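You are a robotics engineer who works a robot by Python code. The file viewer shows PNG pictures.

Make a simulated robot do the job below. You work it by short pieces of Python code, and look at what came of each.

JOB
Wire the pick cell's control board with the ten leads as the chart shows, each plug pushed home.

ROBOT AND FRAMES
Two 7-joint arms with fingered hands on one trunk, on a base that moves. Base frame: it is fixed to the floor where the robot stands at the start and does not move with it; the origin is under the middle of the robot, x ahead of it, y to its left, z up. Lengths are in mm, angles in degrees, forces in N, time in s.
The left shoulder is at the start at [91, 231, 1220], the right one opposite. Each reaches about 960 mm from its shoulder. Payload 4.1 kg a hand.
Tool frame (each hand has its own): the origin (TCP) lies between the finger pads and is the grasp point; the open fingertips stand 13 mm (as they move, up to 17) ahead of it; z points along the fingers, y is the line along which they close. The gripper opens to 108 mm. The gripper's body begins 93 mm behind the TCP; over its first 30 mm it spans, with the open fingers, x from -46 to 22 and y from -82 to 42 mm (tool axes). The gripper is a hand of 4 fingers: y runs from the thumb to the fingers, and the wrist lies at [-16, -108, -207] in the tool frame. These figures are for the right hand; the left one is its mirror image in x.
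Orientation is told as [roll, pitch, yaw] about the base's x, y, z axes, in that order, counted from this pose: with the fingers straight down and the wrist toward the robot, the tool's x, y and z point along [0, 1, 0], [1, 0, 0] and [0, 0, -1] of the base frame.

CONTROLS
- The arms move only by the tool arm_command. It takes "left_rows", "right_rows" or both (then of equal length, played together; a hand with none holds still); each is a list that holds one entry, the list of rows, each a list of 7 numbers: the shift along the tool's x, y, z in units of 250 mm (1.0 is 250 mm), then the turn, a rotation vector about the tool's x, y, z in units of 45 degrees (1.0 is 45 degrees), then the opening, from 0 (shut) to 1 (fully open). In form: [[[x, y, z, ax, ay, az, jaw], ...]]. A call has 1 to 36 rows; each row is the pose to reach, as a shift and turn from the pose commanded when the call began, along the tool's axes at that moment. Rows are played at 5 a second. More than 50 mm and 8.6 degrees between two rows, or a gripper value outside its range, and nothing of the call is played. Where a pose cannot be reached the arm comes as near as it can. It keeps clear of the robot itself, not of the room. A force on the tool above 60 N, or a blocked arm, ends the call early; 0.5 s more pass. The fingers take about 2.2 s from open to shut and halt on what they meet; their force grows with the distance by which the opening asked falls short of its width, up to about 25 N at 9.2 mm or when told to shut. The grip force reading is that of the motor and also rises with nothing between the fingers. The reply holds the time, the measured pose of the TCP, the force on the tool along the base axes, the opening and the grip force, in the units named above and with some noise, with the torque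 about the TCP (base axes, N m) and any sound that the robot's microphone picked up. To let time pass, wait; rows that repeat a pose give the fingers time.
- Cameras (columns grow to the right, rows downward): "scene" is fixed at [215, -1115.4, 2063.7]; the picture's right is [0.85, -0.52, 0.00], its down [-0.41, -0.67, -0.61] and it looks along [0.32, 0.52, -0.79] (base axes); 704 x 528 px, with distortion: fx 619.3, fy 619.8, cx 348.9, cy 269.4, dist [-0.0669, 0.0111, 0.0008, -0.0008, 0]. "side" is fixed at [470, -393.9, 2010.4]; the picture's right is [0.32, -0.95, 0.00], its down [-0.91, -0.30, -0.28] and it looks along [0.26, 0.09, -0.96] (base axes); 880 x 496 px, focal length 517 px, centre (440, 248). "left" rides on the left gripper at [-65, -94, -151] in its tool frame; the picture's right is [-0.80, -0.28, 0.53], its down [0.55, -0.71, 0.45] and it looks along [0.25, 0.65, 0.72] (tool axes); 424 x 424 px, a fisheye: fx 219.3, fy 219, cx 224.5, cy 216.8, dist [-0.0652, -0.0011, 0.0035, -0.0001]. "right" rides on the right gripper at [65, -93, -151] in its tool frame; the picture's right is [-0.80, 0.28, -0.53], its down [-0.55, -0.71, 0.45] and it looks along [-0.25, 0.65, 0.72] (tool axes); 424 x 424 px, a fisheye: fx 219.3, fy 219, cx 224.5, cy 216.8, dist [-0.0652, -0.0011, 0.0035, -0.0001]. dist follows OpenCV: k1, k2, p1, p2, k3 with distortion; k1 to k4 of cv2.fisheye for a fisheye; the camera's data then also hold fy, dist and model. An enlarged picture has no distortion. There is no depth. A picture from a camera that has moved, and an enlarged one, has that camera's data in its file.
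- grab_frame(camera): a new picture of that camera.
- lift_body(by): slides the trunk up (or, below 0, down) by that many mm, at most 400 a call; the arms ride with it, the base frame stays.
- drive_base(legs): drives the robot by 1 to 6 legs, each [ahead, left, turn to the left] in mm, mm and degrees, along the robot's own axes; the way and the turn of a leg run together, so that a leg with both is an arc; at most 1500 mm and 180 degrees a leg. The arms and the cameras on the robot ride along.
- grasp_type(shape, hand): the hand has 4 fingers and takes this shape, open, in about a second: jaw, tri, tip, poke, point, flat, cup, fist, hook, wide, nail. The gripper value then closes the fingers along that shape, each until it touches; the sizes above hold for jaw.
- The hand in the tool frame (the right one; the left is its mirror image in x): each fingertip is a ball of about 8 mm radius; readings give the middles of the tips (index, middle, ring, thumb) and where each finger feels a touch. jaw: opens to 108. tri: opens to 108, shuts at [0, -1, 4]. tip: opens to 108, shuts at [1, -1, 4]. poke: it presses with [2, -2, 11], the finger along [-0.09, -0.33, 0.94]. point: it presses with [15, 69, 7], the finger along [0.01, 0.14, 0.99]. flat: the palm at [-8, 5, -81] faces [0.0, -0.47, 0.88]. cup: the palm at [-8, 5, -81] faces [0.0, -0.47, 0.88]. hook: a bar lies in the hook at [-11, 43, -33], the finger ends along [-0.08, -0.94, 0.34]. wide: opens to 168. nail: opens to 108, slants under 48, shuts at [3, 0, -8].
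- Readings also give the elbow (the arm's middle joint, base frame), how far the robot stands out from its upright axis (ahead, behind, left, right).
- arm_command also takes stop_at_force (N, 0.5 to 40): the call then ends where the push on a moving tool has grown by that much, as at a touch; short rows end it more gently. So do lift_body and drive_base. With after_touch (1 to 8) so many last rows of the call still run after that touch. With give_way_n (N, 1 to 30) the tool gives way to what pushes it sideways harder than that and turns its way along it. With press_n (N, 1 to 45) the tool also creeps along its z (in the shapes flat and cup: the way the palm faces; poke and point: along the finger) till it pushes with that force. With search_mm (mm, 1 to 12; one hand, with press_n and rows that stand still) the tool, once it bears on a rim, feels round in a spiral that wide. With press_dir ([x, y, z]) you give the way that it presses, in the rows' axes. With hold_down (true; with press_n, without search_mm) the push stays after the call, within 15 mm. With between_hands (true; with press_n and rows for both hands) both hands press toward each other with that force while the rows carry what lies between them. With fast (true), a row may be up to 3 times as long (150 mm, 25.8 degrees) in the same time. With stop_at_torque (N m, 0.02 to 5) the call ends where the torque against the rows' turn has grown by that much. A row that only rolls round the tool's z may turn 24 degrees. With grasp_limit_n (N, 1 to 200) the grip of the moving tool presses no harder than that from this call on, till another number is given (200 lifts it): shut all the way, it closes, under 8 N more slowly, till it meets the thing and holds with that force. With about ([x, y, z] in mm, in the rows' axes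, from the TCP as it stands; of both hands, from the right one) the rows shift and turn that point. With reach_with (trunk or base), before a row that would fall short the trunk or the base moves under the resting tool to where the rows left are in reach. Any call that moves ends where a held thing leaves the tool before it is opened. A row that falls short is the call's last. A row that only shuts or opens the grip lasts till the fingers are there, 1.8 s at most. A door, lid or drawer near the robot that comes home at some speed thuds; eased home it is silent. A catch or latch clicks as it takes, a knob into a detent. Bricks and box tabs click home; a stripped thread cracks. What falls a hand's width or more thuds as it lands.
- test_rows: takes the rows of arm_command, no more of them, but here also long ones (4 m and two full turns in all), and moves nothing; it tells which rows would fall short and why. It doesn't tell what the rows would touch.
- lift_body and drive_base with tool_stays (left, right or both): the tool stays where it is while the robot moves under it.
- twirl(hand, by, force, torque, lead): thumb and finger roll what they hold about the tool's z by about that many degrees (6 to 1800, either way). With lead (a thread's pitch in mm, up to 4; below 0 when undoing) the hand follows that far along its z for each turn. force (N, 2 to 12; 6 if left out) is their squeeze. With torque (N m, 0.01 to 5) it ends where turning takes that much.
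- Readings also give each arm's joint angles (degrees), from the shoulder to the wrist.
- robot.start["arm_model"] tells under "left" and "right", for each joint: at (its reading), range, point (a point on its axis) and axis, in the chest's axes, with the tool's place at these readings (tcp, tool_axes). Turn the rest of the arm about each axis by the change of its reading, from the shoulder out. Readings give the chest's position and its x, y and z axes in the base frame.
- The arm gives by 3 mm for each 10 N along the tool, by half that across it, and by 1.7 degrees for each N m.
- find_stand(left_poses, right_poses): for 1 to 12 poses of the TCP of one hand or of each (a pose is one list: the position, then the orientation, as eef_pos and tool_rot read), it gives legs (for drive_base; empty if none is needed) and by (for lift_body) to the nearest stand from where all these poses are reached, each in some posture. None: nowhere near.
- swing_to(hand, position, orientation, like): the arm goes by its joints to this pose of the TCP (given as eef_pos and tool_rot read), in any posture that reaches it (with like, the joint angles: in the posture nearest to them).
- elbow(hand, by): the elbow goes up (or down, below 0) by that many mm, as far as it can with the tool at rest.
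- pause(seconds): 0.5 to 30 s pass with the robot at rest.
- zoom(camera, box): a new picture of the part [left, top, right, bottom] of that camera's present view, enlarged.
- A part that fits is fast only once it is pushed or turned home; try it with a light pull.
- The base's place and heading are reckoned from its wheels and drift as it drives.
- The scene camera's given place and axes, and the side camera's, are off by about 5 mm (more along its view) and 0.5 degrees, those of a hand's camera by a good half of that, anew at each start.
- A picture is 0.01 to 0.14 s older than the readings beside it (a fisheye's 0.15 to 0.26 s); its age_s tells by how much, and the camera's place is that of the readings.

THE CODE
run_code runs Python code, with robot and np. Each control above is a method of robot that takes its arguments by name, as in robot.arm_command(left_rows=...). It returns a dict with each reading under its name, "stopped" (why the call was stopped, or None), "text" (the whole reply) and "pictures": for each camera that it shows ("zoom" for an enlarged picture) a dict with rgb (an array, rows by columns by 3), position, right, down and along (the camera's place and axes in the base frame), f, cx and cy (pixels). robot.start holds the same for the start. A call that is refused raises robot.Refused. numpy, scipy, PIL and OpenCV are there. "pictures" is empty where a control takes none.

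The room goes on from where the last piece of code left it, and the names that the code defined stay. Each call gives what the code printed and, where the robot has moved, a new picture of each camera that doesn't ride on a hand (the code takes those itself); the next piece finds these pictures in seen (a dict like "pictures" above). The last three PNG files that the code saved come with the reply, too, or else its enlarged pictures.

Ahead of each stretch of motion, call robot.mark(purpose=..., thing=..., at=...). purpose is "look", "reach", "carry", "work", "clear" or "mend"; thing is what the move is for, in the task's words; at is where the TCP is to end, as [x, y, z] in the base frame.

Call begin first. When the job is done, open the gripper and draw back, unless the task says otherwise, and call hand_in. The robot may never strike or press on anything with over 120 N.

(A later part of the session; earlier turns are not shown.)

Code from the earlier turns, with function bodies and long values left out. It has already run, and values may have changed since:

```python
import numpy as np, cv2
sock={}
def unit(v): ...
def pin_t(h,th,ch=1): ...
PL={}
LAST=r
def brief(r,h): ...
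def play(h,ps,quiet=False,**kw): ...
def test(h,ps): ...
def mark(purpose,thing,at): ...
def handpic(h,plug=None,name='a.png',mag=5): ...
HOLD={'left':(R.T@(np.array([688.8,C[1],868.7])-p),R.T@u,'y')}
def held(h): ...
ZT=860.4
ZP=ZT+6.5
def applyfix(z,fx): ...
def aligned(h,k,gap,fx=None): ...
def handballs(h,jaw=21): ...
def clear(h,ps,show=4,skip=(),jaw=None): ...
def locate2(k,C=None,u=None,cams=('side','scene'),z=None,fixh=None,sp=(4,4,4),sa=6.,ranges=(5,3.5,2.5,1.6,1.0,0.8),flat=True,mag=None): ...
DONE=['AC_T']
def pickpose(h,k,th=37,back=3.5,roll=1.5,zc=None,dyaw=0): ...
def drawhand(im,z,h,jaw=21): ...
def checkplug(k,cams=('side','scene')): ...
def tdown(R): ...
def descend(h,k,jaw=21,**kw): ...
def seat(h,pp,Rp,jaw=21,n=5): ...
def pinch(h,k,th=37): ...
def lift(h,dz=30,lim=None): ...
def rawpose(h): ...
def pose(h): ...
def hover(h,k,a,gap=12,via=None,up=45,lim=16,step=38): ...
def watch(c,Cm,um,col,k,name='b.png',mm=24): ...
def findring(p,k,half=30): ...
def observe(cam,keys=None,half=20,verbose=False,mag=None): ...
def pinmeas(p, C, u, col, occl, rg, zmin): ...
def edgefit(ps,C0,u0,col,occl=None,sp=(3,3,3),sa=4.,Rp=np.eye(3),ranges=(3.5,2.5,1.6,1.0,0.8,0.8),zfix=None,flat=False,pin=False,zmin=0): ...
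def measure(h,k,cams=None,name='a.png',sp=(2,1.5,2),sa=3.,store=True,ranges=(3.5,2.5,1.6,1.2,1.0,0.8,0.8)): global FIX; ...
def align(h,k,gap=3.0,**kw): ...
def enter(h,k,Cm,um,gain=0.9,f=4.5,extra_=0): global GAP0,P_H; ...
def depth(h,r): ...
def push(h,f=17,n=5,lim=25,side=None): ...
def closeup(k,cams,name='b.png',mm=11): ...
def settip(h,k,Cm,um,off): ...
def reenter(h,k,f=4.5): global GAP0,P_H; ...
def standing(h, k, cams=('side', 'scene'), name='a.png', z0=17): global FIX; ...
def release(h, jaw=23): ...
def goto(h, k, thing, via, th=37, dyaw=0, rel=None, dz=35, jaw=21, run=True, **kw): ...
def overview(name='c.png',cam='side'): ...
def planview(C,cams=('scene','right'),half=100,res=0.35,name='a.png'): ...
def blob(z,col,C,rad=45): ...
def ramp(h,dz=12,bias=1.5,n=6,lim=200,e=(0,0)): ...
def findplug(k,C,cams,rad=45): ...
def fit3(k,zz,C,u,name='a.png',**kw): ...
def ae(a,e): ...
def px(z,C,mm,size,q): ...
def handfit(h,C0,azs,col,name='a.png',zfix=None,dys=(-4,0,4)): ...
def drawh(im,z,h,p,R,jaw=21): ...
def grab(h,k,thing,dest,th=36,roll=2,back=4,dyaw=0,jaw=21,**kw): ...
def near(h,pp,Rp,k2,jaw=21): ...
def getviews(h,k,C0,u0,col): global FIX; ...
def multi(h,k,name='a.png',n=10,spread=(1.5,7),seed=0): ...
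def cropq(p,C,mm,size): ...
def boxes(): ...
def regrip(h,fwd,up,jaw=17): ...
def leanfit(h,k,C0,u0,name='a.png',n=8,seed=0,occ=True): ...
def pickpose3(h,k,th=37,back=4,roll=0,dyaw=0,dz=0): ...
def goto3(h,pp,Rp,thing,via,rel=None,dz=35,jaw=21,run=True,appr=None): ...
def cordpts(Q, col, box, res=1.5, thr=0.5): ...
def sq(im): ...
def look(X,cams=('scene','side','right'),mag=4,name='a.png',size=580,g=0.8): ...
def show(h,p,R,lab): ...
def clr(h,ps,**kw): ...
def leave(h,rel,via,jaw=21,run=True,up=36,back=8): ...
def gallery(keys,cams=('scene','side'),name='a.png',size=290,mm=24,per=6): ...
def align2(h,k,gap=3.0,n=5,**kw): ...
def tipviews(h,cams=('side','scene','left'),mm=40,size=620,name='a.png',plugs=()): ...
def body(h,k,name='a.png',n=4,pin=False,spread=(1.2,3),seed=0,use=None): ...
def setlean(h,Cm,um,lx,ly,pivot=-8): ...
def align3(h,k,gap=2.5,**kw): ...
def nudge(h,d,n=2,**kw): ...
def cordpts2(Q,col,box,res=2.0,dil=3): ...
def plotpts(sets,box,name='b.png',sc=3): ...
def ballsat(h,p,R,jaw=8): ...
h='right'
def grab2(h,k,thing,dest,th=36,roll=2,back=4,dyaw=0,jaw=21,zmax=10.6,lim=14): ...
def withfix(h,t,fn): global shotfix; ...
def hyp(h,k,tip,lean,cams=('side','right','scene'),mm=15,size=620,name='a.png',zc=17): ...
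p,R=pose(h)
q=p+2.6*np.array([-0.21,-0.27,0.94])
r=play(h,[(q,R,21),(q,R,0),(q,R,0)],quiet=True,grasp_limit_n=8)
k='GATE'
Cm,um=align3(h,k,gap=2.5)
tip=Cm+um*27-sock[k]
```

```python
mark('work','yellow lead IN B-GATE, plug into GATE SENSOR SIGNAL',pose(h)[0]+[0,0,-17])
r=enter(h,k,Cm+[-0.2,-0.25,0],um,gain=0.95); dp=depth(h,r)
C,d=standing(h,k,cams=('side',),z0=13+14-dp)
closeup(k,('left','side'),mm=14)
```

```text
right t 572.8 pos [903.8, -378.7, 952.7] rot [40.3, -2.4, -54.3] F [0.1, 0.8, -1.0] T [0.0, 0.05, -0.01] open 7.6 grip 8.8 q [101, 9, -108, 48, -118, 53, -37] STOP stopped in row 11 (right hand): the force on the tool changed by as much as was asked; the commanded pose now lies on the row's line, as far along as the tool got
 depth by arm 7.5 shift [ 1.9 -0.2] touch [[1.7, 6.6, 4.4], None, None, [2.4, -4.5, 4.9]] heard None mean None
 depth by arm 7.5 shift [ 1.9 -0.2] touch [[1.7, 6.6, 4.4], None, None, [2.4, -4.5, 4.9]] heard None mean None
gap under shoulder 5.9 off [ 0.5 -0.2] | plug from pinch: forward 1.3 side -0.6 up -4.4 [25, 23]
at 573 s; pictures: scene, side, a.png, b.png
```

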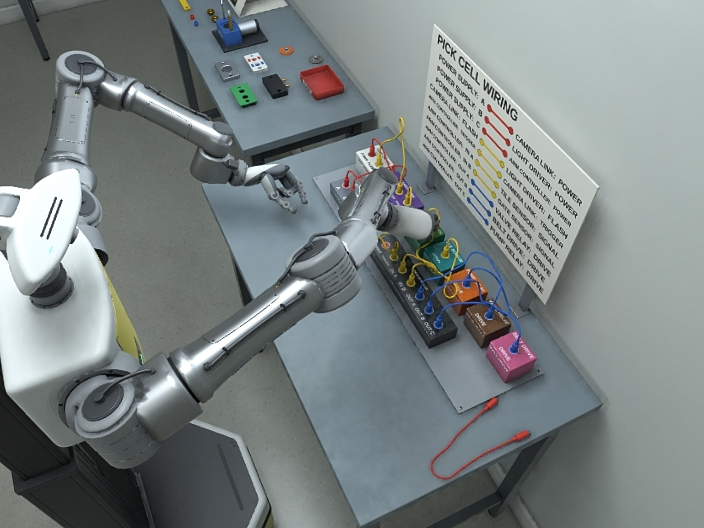

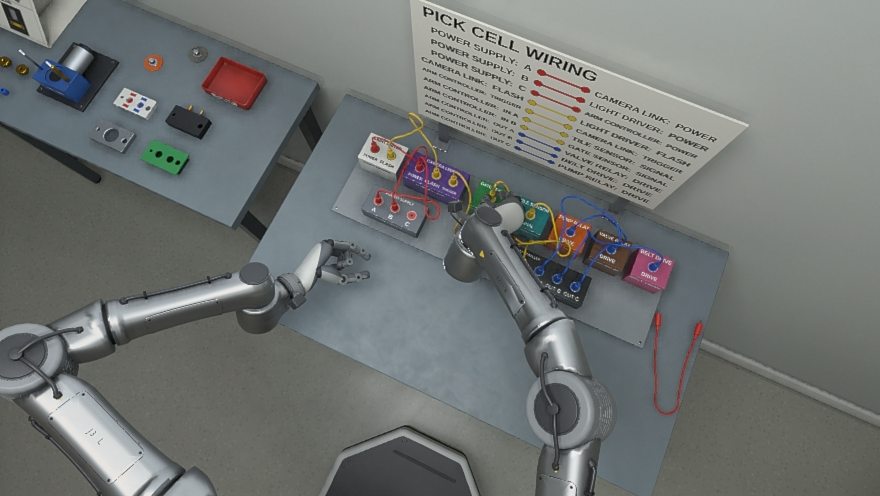

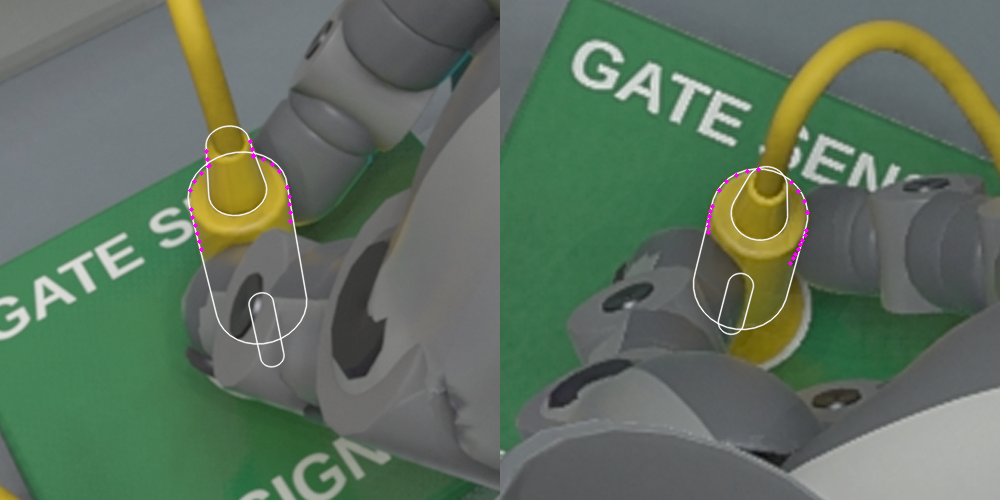

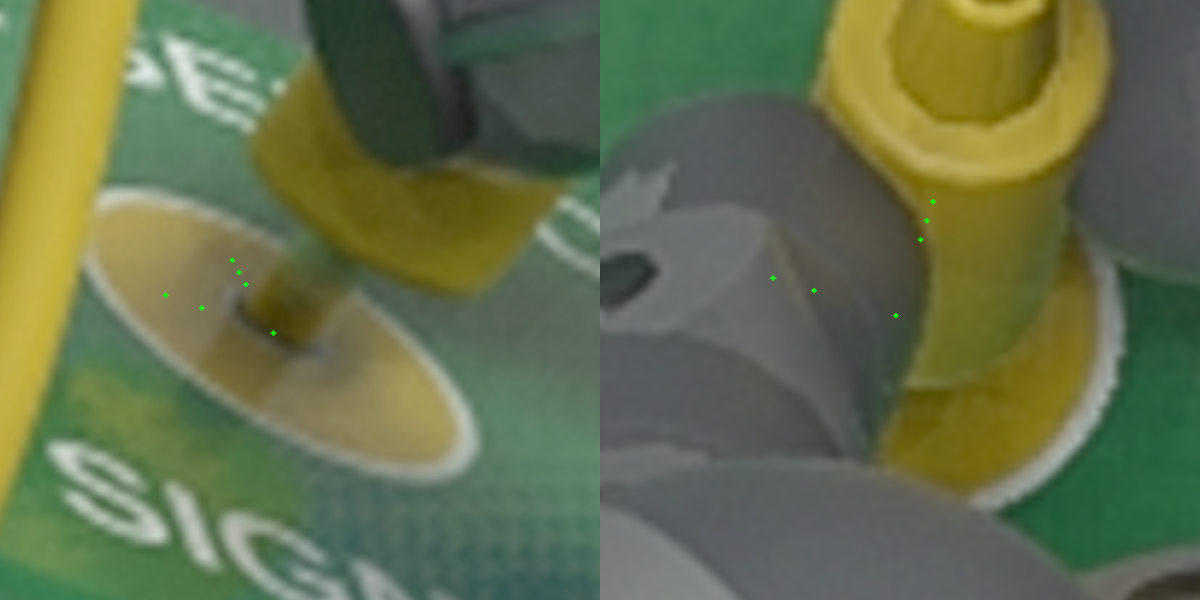

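```python
r=ramp(h,11,0.7,6); print(np.array(r['right_fingertips'])[[0,3]].tolist())
C,d=standing(h,k,cams=('side',),z0=13+4)
```

```text
right t 574.7 pos [904.1, -377.4, 949.4] rot [40.6, -2.5, -54.2] F [-1.7, -1.1, 9.6] T [0.02, -0.01, 0.04] open 6.2 grip 24.6 q [101, 9, -108, 47, -118, 53, -37]  
 depth by arm 10.4 shift [ 1.5 -0.3] touch [[2.9, 6.0, 4.6], None, None, [3.3, -5.2, 4.8]] heard None mean None
[[2.0, 9.7, 3.9], [1.4, -9.5, 2.9]]
gap under shoulder 4.7 off [1.1 0.2] | plug from pinch: forward 2.8 side -0.4 up -3.3 [26, 26]
at 575 s; pictures: scene, side, a.png
```

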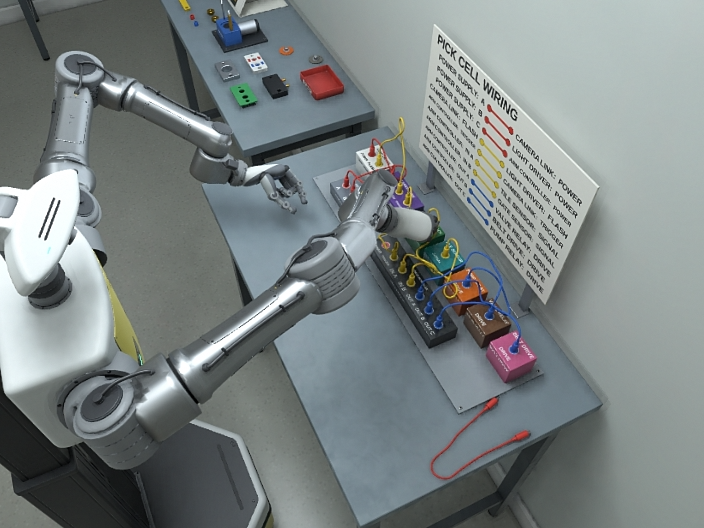

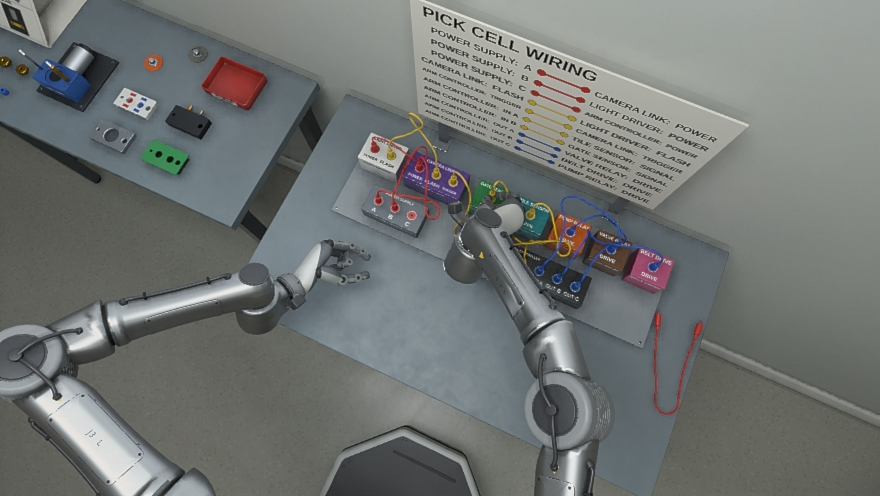

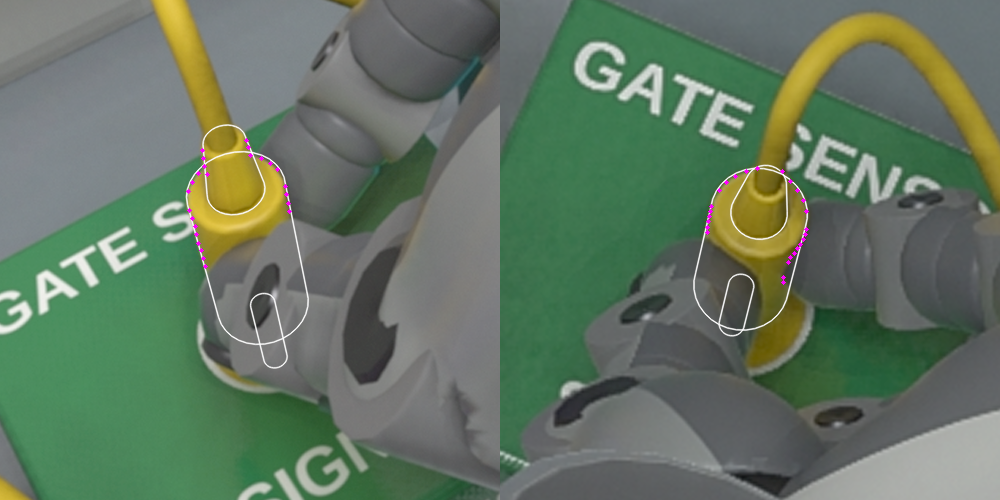

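```python
r=ramp(h,13,2.0,6); print(np.array(r['right_fingertips'])[[0,3]].tolist())
C,d=standing(h,k,cams=('side',),z0=13+1)
closeup(k,('left','side'),mm=14)
```

```text
right t 576.6 pos [900.9, -381.1, 937.0] rot [40.5, -2.6, -54.3] F [-17.4, -8.7, 11.6] T [0.02, -0.07, 0.02] open 5.8 grip 24.6 q [99, 8, -109, 46, -119, 52, -36]  
 depth by arm 22.8 shift [-1.4 -3.7] touch [None, None, None, [4.8, -2.0, 4.2]] heard snap mean None
[[2.0, 4.4, 2.2], [1.4, -4.3, 1.4]]
gap under shoulder 0.3 off [1.9 0.6] | plug from pinch: forward 9.0 side -1.3 up 3.5 [34, 28]
at 577 s; pictures: scene, side, a.png, b.png
```

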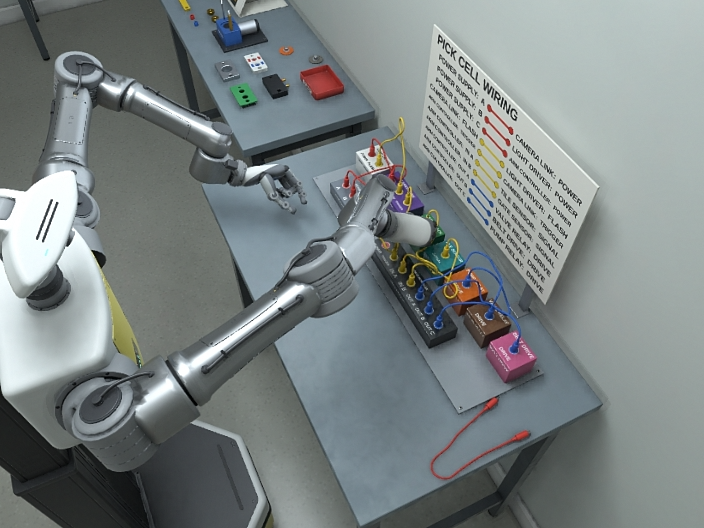

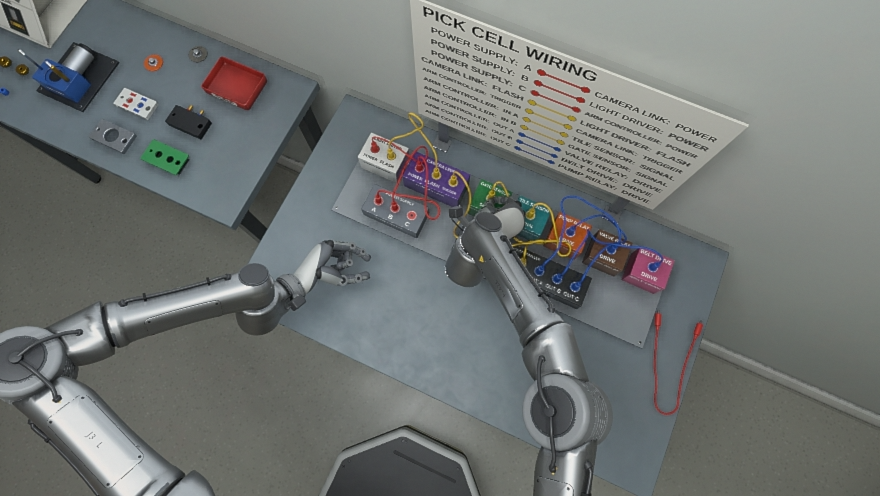

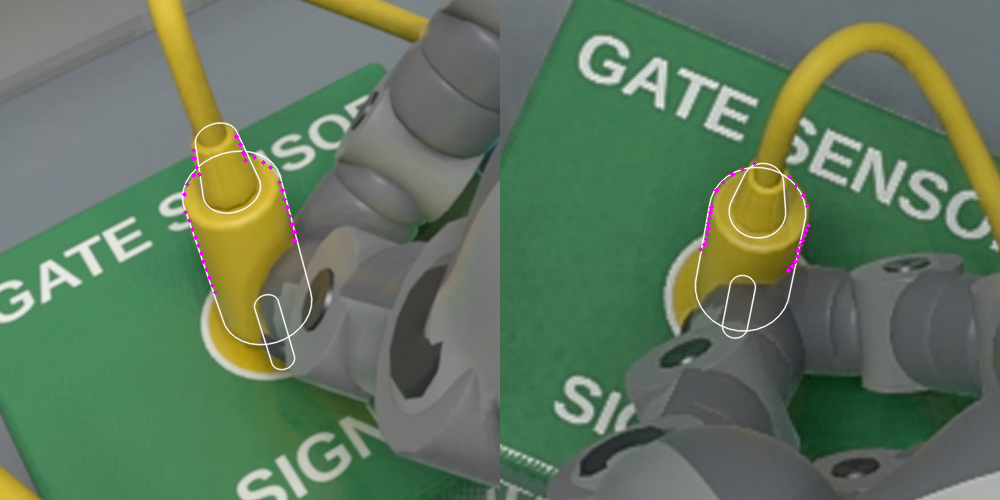

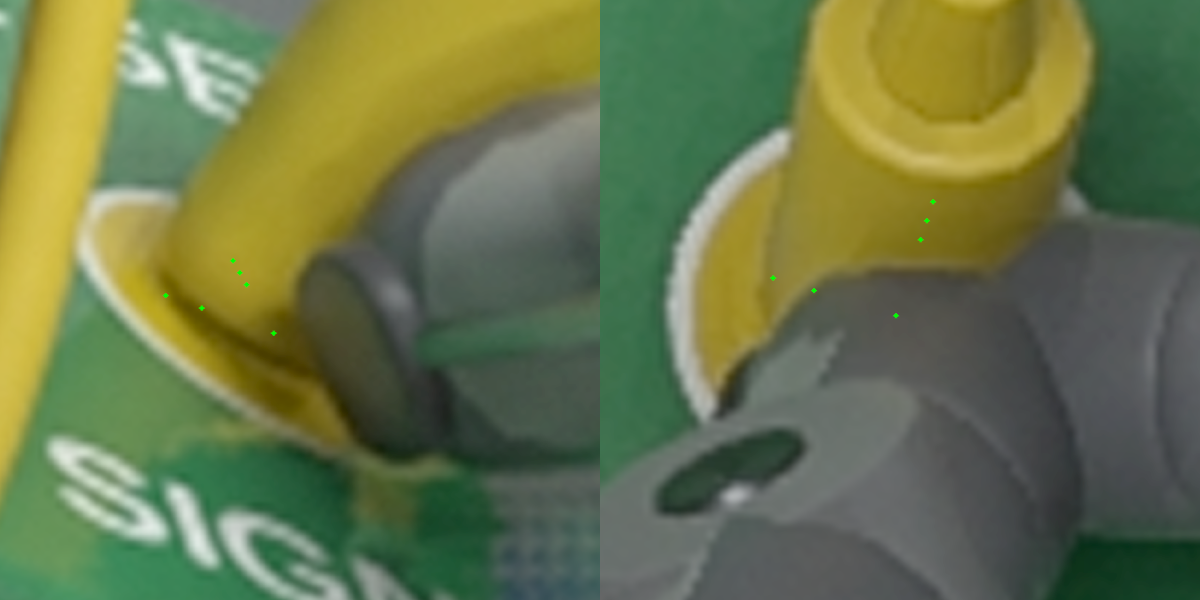

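```python
p,R=pose(h); fw=unit(R[:,2]*[1,1,0])
mark('clear','yellow plug in GATE SENSOR',p-fw*30+[0,0,70])
rows=[(p-fw*4+[0,0,4],R,14),(p-fw*8+[0,0,12],R,21),(p-fw*14+[0,0,30],R,21),(p-fw*24+[0,0,55],R,21),(p-fw*34+[0,0,80],R,21)]
r=play(h,rows,quiet=True); brief(r,h); print(r.get('heard'))
gallery(['GATE','IN_B','BELT','PUMP','OUT_B','OUT_C'],cams=('scene','side'))
closeup('GATE',('left',),mm=24)
a=locate2('R3a',C=np.array([773,-807,ZP]),u=8,z=ZP); b=locate2('R3b',C=np.array([780,-896,ZP]),u=-8,z=ZP)
planview(np.array([760,-850,ZT+2]),cams=('side','scene'),half=85,res=0.22,name='c.png')
```

```text
right t 578.2 pos [878.1, -394.4, 1010.2] rot [40.3, -2.3, -54.1] F [-0.3, -0.1, 0.0] T [0.01, 0.01, -0.03] open 21.7 grip 0.0 q [108, 17, -108, 61, -117, 57, -34]  
None
R3a [ 772.8 -806.2  867. ] az 10.0 el -0.0 {'n': [52, 57], 'pin': [], 'rms': 0.31, 'tipsd': [0.14, 0.21, 0.12]}
R3b [ 779.5 -894.9  867. ] az -7.6 el -0.0 {'n': [57, 57], 'pin': [], 'rms': 0.26, 'tipsd': [0.11, 0.2, 0.12]}
at 578 s; pictures: scene, side, a.png, b.png, c.png
```

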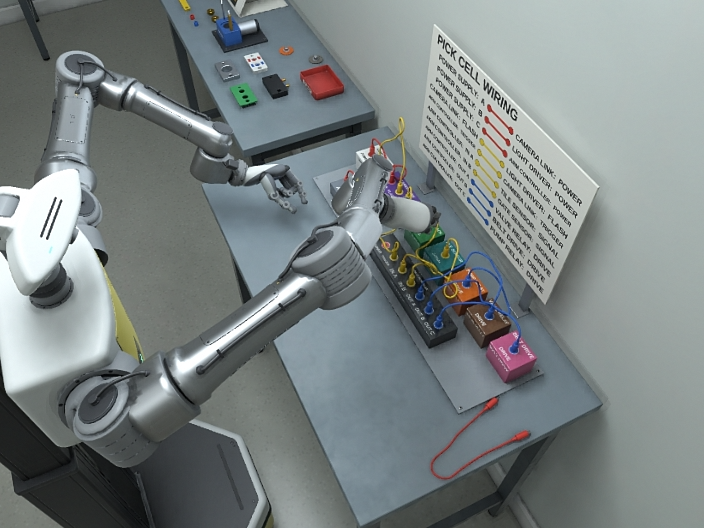

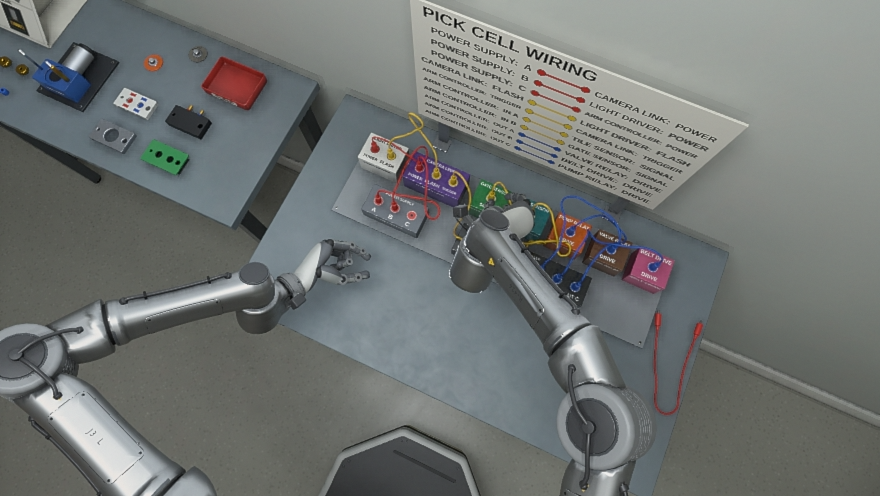

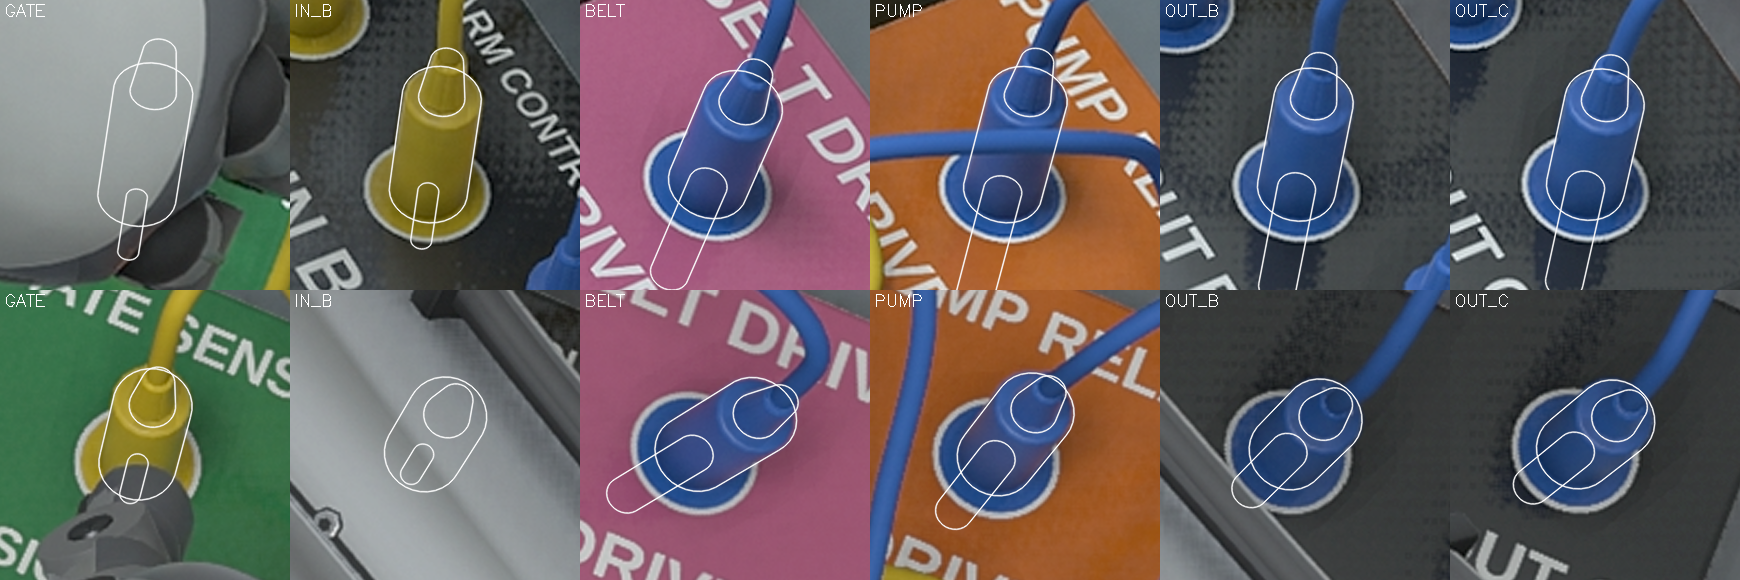

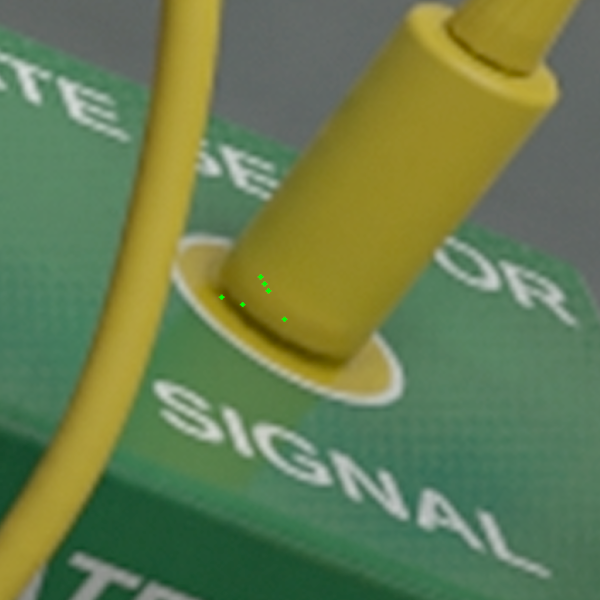

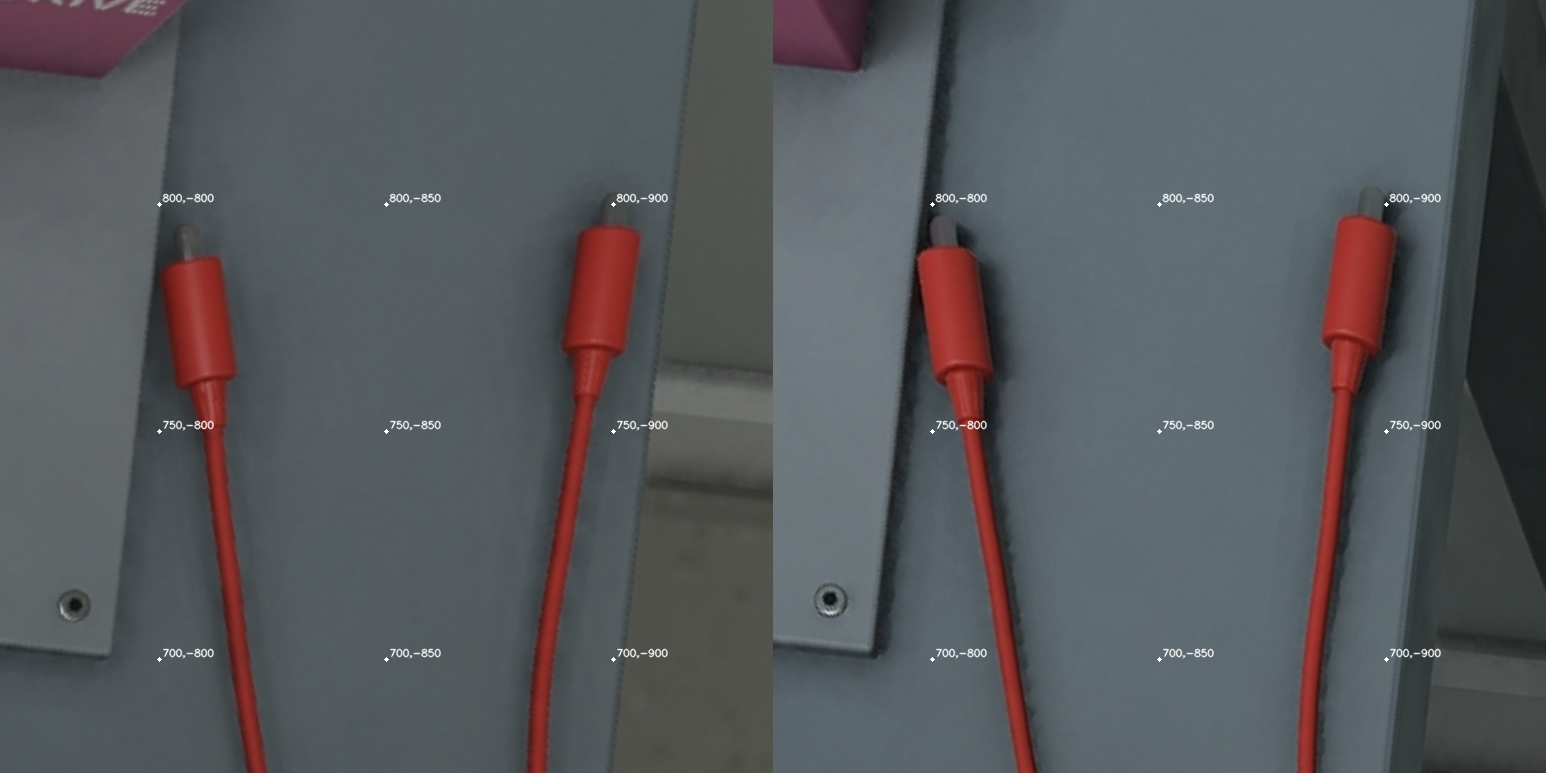

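```python
if 'GATE' not in DONE: DONE.append('GATE')
print(DONE, len(DONE))
import inspect
names=[n for n,v in globals().items() if callable(v) and getattr(v,'__module__',None)=='__main__']
print(names)
a=robot.grab_frame(camera='scene')['pictures']['scene']['rgb']; b=robot.grab_frame(camera='side')['pictures']['side']['rgb']
from PIL import Image
Image.fromarray(a).resize((1408,1056),Image.LANCZOS).save('s1.png'); Image.fromarray(b).resize((1760,992),Image.LANCZOS).save('s2.png')
```

```text
['AC_T', 'CL_T', 'IN_A', 'PS_B', 'LD_P', 'TILE', 'OUT_A', 'VALVE', 'PS_A', 'CL_F', 'CL_P', 'LD_F', 'OUT_B', 'OUT_C', 'PUMP', 'BELT', 'IN_B', 'GATE'] 18
[]
at 578 s; pictures: s1.png, s2.png
```

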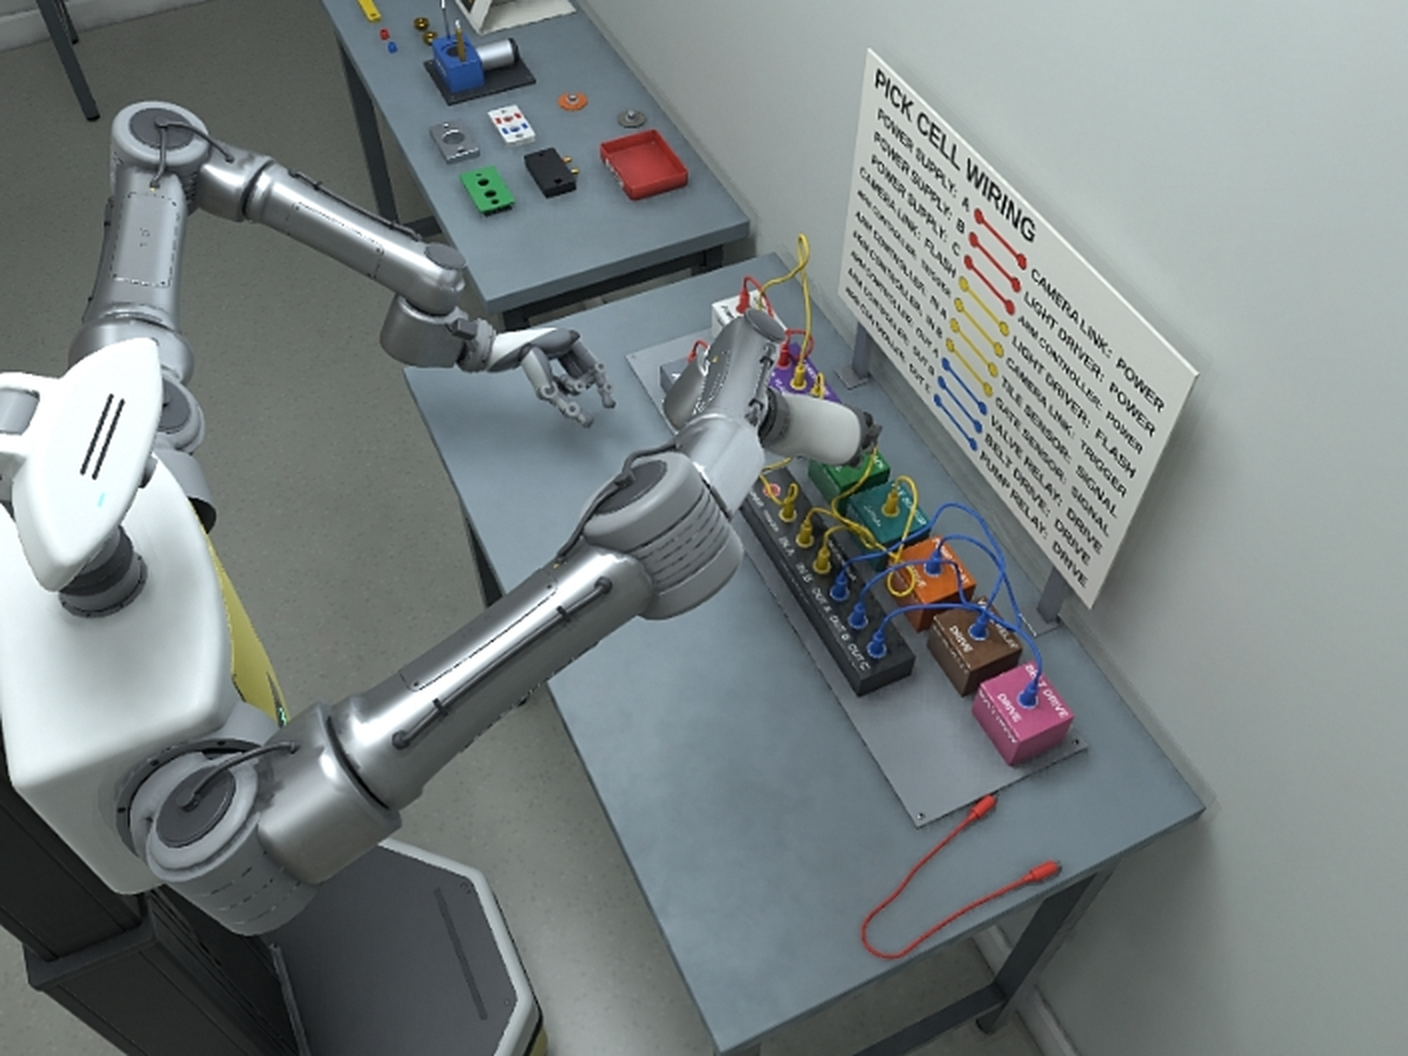

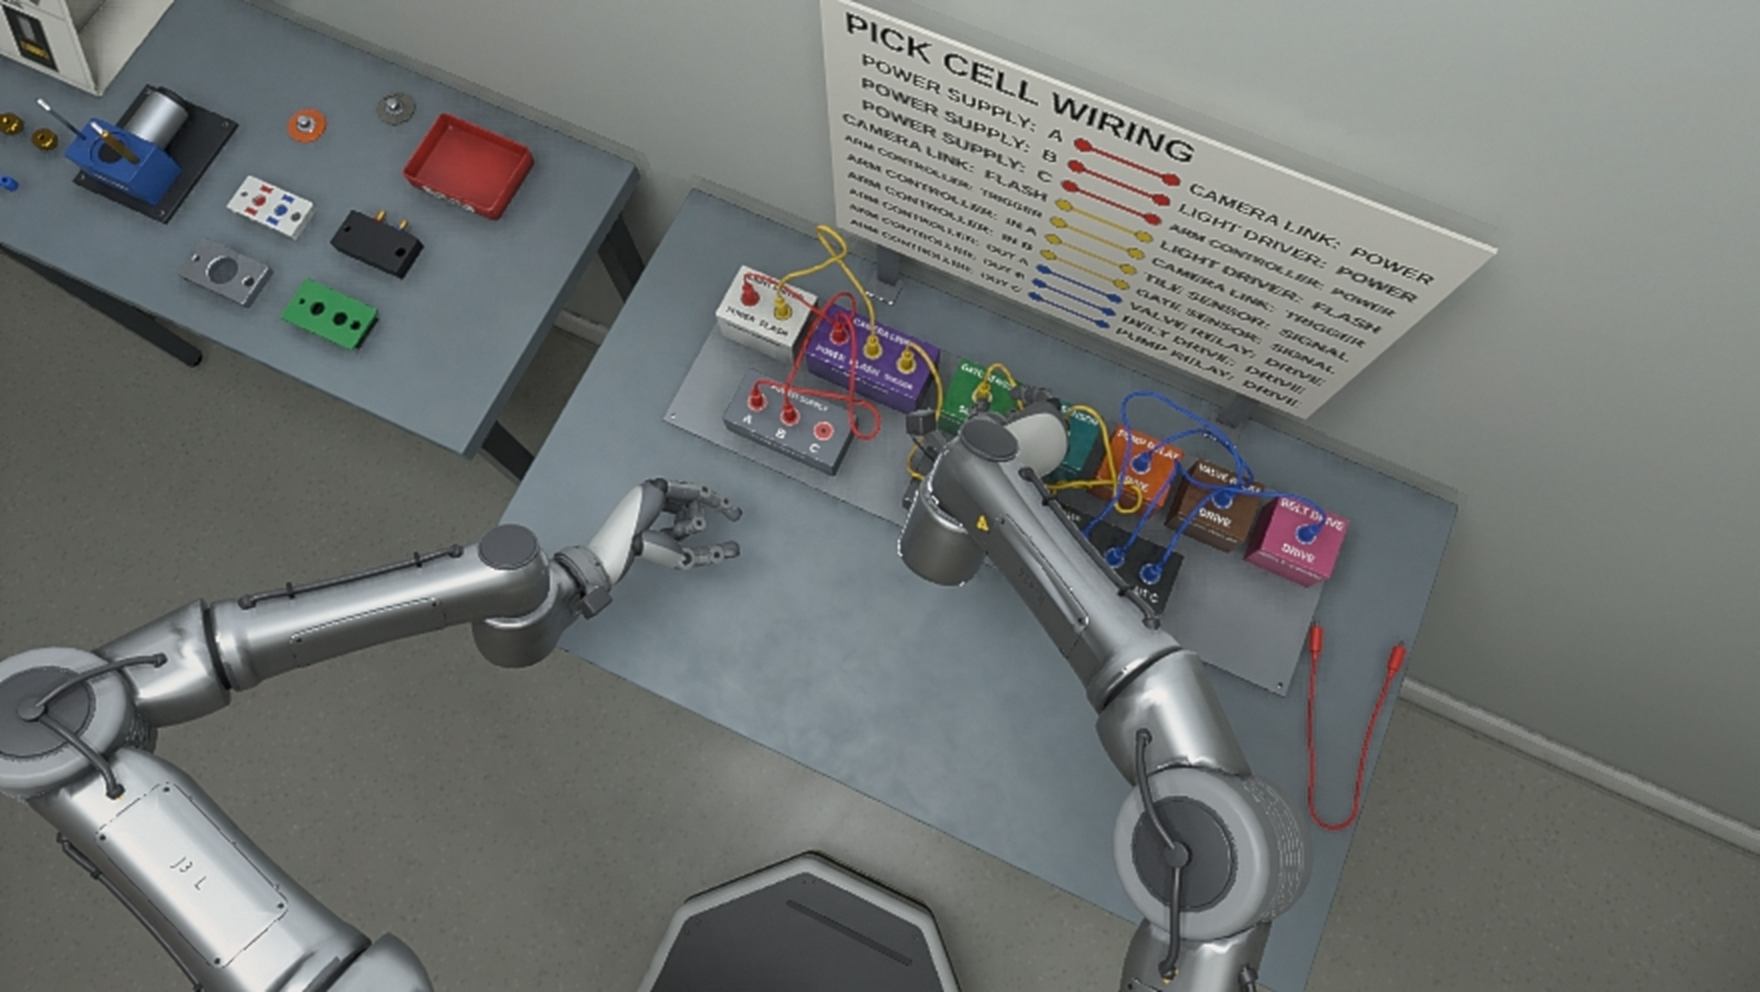

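```python
import dis
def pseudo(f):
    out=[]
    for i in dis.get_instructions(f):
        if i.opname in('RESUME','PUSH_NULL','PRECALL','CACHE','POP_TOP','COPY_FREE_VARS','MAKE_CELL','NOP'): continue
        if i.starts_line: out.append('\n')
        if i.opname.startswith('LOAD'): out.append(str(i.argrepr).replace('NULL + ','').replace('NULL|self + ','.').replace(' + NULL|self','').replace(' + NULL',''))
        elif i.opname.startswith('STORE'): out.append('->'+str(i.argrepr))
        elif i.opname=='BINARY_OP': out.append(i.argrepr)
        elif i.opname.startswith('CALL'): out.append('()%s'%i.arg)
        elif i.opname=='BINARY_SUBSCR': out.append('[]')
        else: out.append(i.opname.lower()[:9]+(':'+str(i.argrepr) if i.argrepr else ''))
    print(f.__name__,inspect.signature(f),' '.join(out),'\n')
for f in (goto,grab2,hover,leave,pickpose,play,test,clr): pseudo(f)
```

```text
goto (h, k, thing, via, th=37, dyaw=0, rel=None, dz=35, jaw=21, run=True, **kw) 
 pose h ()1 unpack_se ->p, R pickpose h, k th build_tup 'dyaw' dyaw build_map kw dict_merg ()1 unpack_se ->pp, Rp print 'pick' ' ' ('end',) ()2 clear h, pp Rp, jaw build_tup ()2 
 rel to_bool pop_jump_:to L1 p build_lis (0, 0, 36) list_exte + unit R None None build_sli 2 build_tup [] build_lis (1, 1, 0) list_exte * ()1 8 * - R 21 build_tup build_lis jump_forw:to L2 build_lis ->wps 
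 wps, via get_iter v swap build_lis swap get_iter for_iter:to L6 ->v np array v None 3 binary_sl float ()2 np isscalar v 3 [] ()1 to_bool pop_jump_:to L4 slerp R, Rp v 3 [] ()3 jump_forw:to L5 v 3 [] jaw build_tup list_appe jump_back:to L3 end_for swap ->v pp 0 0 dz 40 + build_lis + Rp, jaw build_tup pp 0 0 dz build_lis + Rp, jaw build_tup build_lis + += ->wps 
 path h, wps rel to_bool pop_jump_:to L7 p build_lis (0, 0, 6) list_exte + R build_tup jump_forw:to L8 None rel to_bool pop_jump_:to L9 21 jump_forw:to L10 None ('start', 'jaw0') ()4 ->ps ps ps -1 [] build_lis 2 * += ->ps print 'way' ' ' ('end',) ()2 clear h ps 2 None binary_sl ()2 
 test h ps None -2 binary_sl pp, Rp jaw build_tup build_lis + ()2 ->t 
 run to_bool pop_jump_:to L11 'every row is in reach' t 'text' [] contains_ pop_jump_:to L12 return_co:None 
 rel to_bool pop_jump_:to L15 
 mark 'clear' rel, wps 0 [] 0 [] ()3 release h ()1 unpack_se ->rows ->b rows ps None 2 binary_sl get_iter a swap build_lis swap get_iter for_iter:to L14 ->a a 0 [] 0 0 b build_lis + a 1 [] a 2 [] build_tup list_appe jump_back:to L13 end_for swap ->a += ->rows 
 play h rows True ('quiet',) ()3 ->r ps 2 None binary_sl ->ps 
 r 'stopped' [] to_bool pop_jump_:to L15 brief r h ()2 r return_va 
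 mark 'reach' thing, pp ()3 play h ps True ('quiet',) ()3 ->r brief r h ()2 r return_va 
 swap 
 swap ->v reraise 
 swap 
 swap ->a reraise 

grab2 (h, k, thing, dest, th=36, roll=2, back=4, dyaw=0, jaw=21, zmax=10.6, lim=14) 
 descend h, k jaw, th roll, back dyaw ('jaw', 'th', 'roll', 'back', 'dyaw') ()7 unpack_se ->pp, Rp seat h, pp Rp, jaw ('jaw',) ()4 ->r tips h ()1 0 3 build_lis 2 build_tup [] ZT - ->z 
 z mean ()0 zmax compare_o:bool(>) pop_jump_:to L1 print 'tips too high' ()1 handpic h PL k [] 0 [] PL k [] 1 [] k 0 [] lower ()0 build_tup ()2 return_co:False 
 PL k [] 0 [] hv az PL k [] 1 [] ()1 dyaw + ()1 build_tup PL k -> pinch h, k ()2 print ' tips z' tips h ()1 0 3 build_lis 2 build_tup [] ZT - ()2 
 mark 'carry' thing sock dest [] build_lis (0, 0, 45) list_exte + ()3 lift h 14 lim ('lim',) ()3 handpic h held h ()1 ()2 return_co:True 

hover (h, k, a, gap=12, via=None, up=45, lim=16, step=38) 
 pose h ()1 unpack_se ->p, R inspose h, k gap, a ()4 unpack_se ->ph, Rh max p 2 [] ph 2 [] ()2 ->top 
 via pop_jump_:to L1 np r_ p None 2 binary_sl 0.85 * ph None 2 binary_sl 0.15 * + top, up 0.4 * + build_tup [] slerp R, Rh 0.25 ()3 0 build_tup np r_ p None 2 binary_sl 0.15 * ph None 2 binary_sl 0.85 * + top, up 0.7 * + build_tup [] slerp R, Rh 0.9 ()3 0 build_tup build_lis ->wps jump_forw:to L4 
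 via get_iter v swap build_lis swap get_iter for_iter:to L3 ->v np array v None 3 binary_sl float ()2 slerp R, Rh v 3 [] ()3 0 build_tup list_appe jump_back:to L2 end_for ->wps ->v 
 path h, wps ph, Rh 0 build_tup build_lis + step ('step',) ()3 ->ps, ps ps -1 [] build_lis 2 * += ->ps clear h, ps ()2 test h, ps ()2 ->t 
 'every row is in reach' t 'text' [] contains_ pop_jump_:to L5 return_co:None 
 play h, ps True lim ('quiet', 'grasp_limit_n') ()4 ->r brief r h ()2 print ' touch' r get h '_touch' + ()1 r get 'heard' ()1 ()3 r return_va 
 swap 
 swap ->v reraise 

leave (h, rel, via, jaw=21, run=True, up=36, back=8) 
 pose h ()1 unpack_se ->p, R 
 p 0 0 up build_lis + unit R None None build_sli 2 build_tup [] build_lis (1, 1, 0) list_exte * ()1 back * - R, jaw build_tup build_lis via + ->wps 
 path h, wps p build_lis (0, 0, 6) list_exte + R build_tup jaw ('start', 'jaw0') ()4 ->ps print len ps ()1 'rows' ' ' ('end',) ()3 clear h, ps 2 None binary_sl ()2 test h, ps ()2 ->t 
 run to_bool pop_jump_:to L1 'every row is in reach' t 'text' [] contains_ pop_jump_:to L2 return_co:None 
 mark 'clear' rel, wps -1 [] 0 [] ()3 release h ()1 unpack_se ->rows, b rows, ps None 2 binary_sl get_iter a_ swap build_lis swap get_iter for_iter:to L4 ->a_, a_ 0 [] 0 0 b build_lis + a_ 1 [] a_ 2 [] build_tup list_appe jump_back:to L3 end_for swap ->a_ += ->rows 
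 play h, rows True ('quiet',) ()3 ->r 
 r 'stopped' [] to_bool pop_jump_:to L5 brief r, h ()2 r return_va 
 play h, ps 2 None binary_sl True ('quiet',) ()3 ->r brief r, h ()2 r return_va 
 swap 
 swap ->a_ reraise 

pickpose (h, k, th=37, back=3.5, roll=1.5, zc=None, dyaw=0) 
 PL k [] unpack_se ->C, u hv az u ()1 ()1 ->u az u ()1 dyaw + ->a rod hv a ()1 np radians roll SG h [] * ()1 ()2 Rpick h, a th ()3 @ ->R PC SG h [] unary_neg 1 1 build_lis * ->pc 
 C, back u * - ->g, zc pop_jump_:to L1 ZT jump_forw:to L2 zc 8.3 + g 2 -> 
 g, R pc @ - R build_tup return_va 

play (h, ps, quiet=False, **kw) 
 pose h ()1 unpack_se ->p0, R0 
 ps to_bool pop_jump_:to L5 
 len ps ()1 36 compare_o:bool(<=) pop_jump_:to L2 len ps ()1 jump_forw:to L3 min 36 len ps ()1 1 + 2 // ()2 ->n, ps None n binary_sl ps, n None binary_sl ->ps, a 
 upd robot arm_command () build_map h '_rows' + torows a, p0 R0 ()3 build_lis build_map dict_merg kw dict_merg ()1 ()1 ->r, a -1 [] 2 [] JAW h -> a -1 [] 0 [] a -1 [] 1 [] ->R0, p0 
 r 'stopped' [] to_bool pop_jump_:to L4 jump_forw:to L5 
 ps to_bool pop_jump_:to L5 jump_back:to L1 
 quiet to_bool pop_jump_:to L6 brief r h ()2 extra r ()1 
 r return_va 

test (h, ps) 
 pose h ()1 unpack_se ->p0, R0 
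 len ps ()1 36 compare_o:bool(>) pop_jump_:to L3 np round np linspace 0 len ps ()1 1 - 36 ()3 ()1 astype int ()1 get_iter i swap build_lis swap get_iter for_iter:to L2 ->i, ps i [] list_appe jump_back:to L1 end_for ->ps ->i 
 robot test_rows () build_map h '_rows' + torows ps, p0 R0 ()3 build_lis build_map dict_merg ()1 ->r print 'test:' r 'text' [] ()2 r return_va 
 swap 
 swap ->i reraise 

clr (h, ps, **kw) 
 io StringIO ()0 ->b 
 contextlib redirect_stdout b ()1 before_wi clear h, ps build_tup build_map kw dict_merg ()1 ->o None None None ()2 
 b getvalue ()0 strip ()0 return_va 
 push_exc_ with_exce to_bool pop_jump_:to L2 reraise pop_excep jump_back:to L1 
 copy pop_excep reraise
at 578 s; pictures: none, as the robot has not moved
```

```python
i1=locate2('R3a',C=PL['R3a'][0],u=10,z=ZP); i2=locate2('R3b',C=PL['R3b'][0],u=-7.6,z=ZP)
Image.fromarray(np.vstack([i1,i2])).save('a.png')
planview(np.array([700,-850,ZP]),('scene','side'),150,0.33,'b.png')
```

```text
R3a [ 772.8 -806.2  867. ] az 9.9 el -0.0 {'n': [54, 57], 'pin': [], 'rms': 0.29, 'tipsd': [0.13, 0.21, 0.12]}
R3b [ 779.5 -895.   867. ] az -7.5 el -0.0 {'n': [57, 58], 'pin': [], 'rms': 0.27, 'tipsd': [0.11, 0.21, 0.12]}
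at 578 s; pictures: a.png, b.png
```

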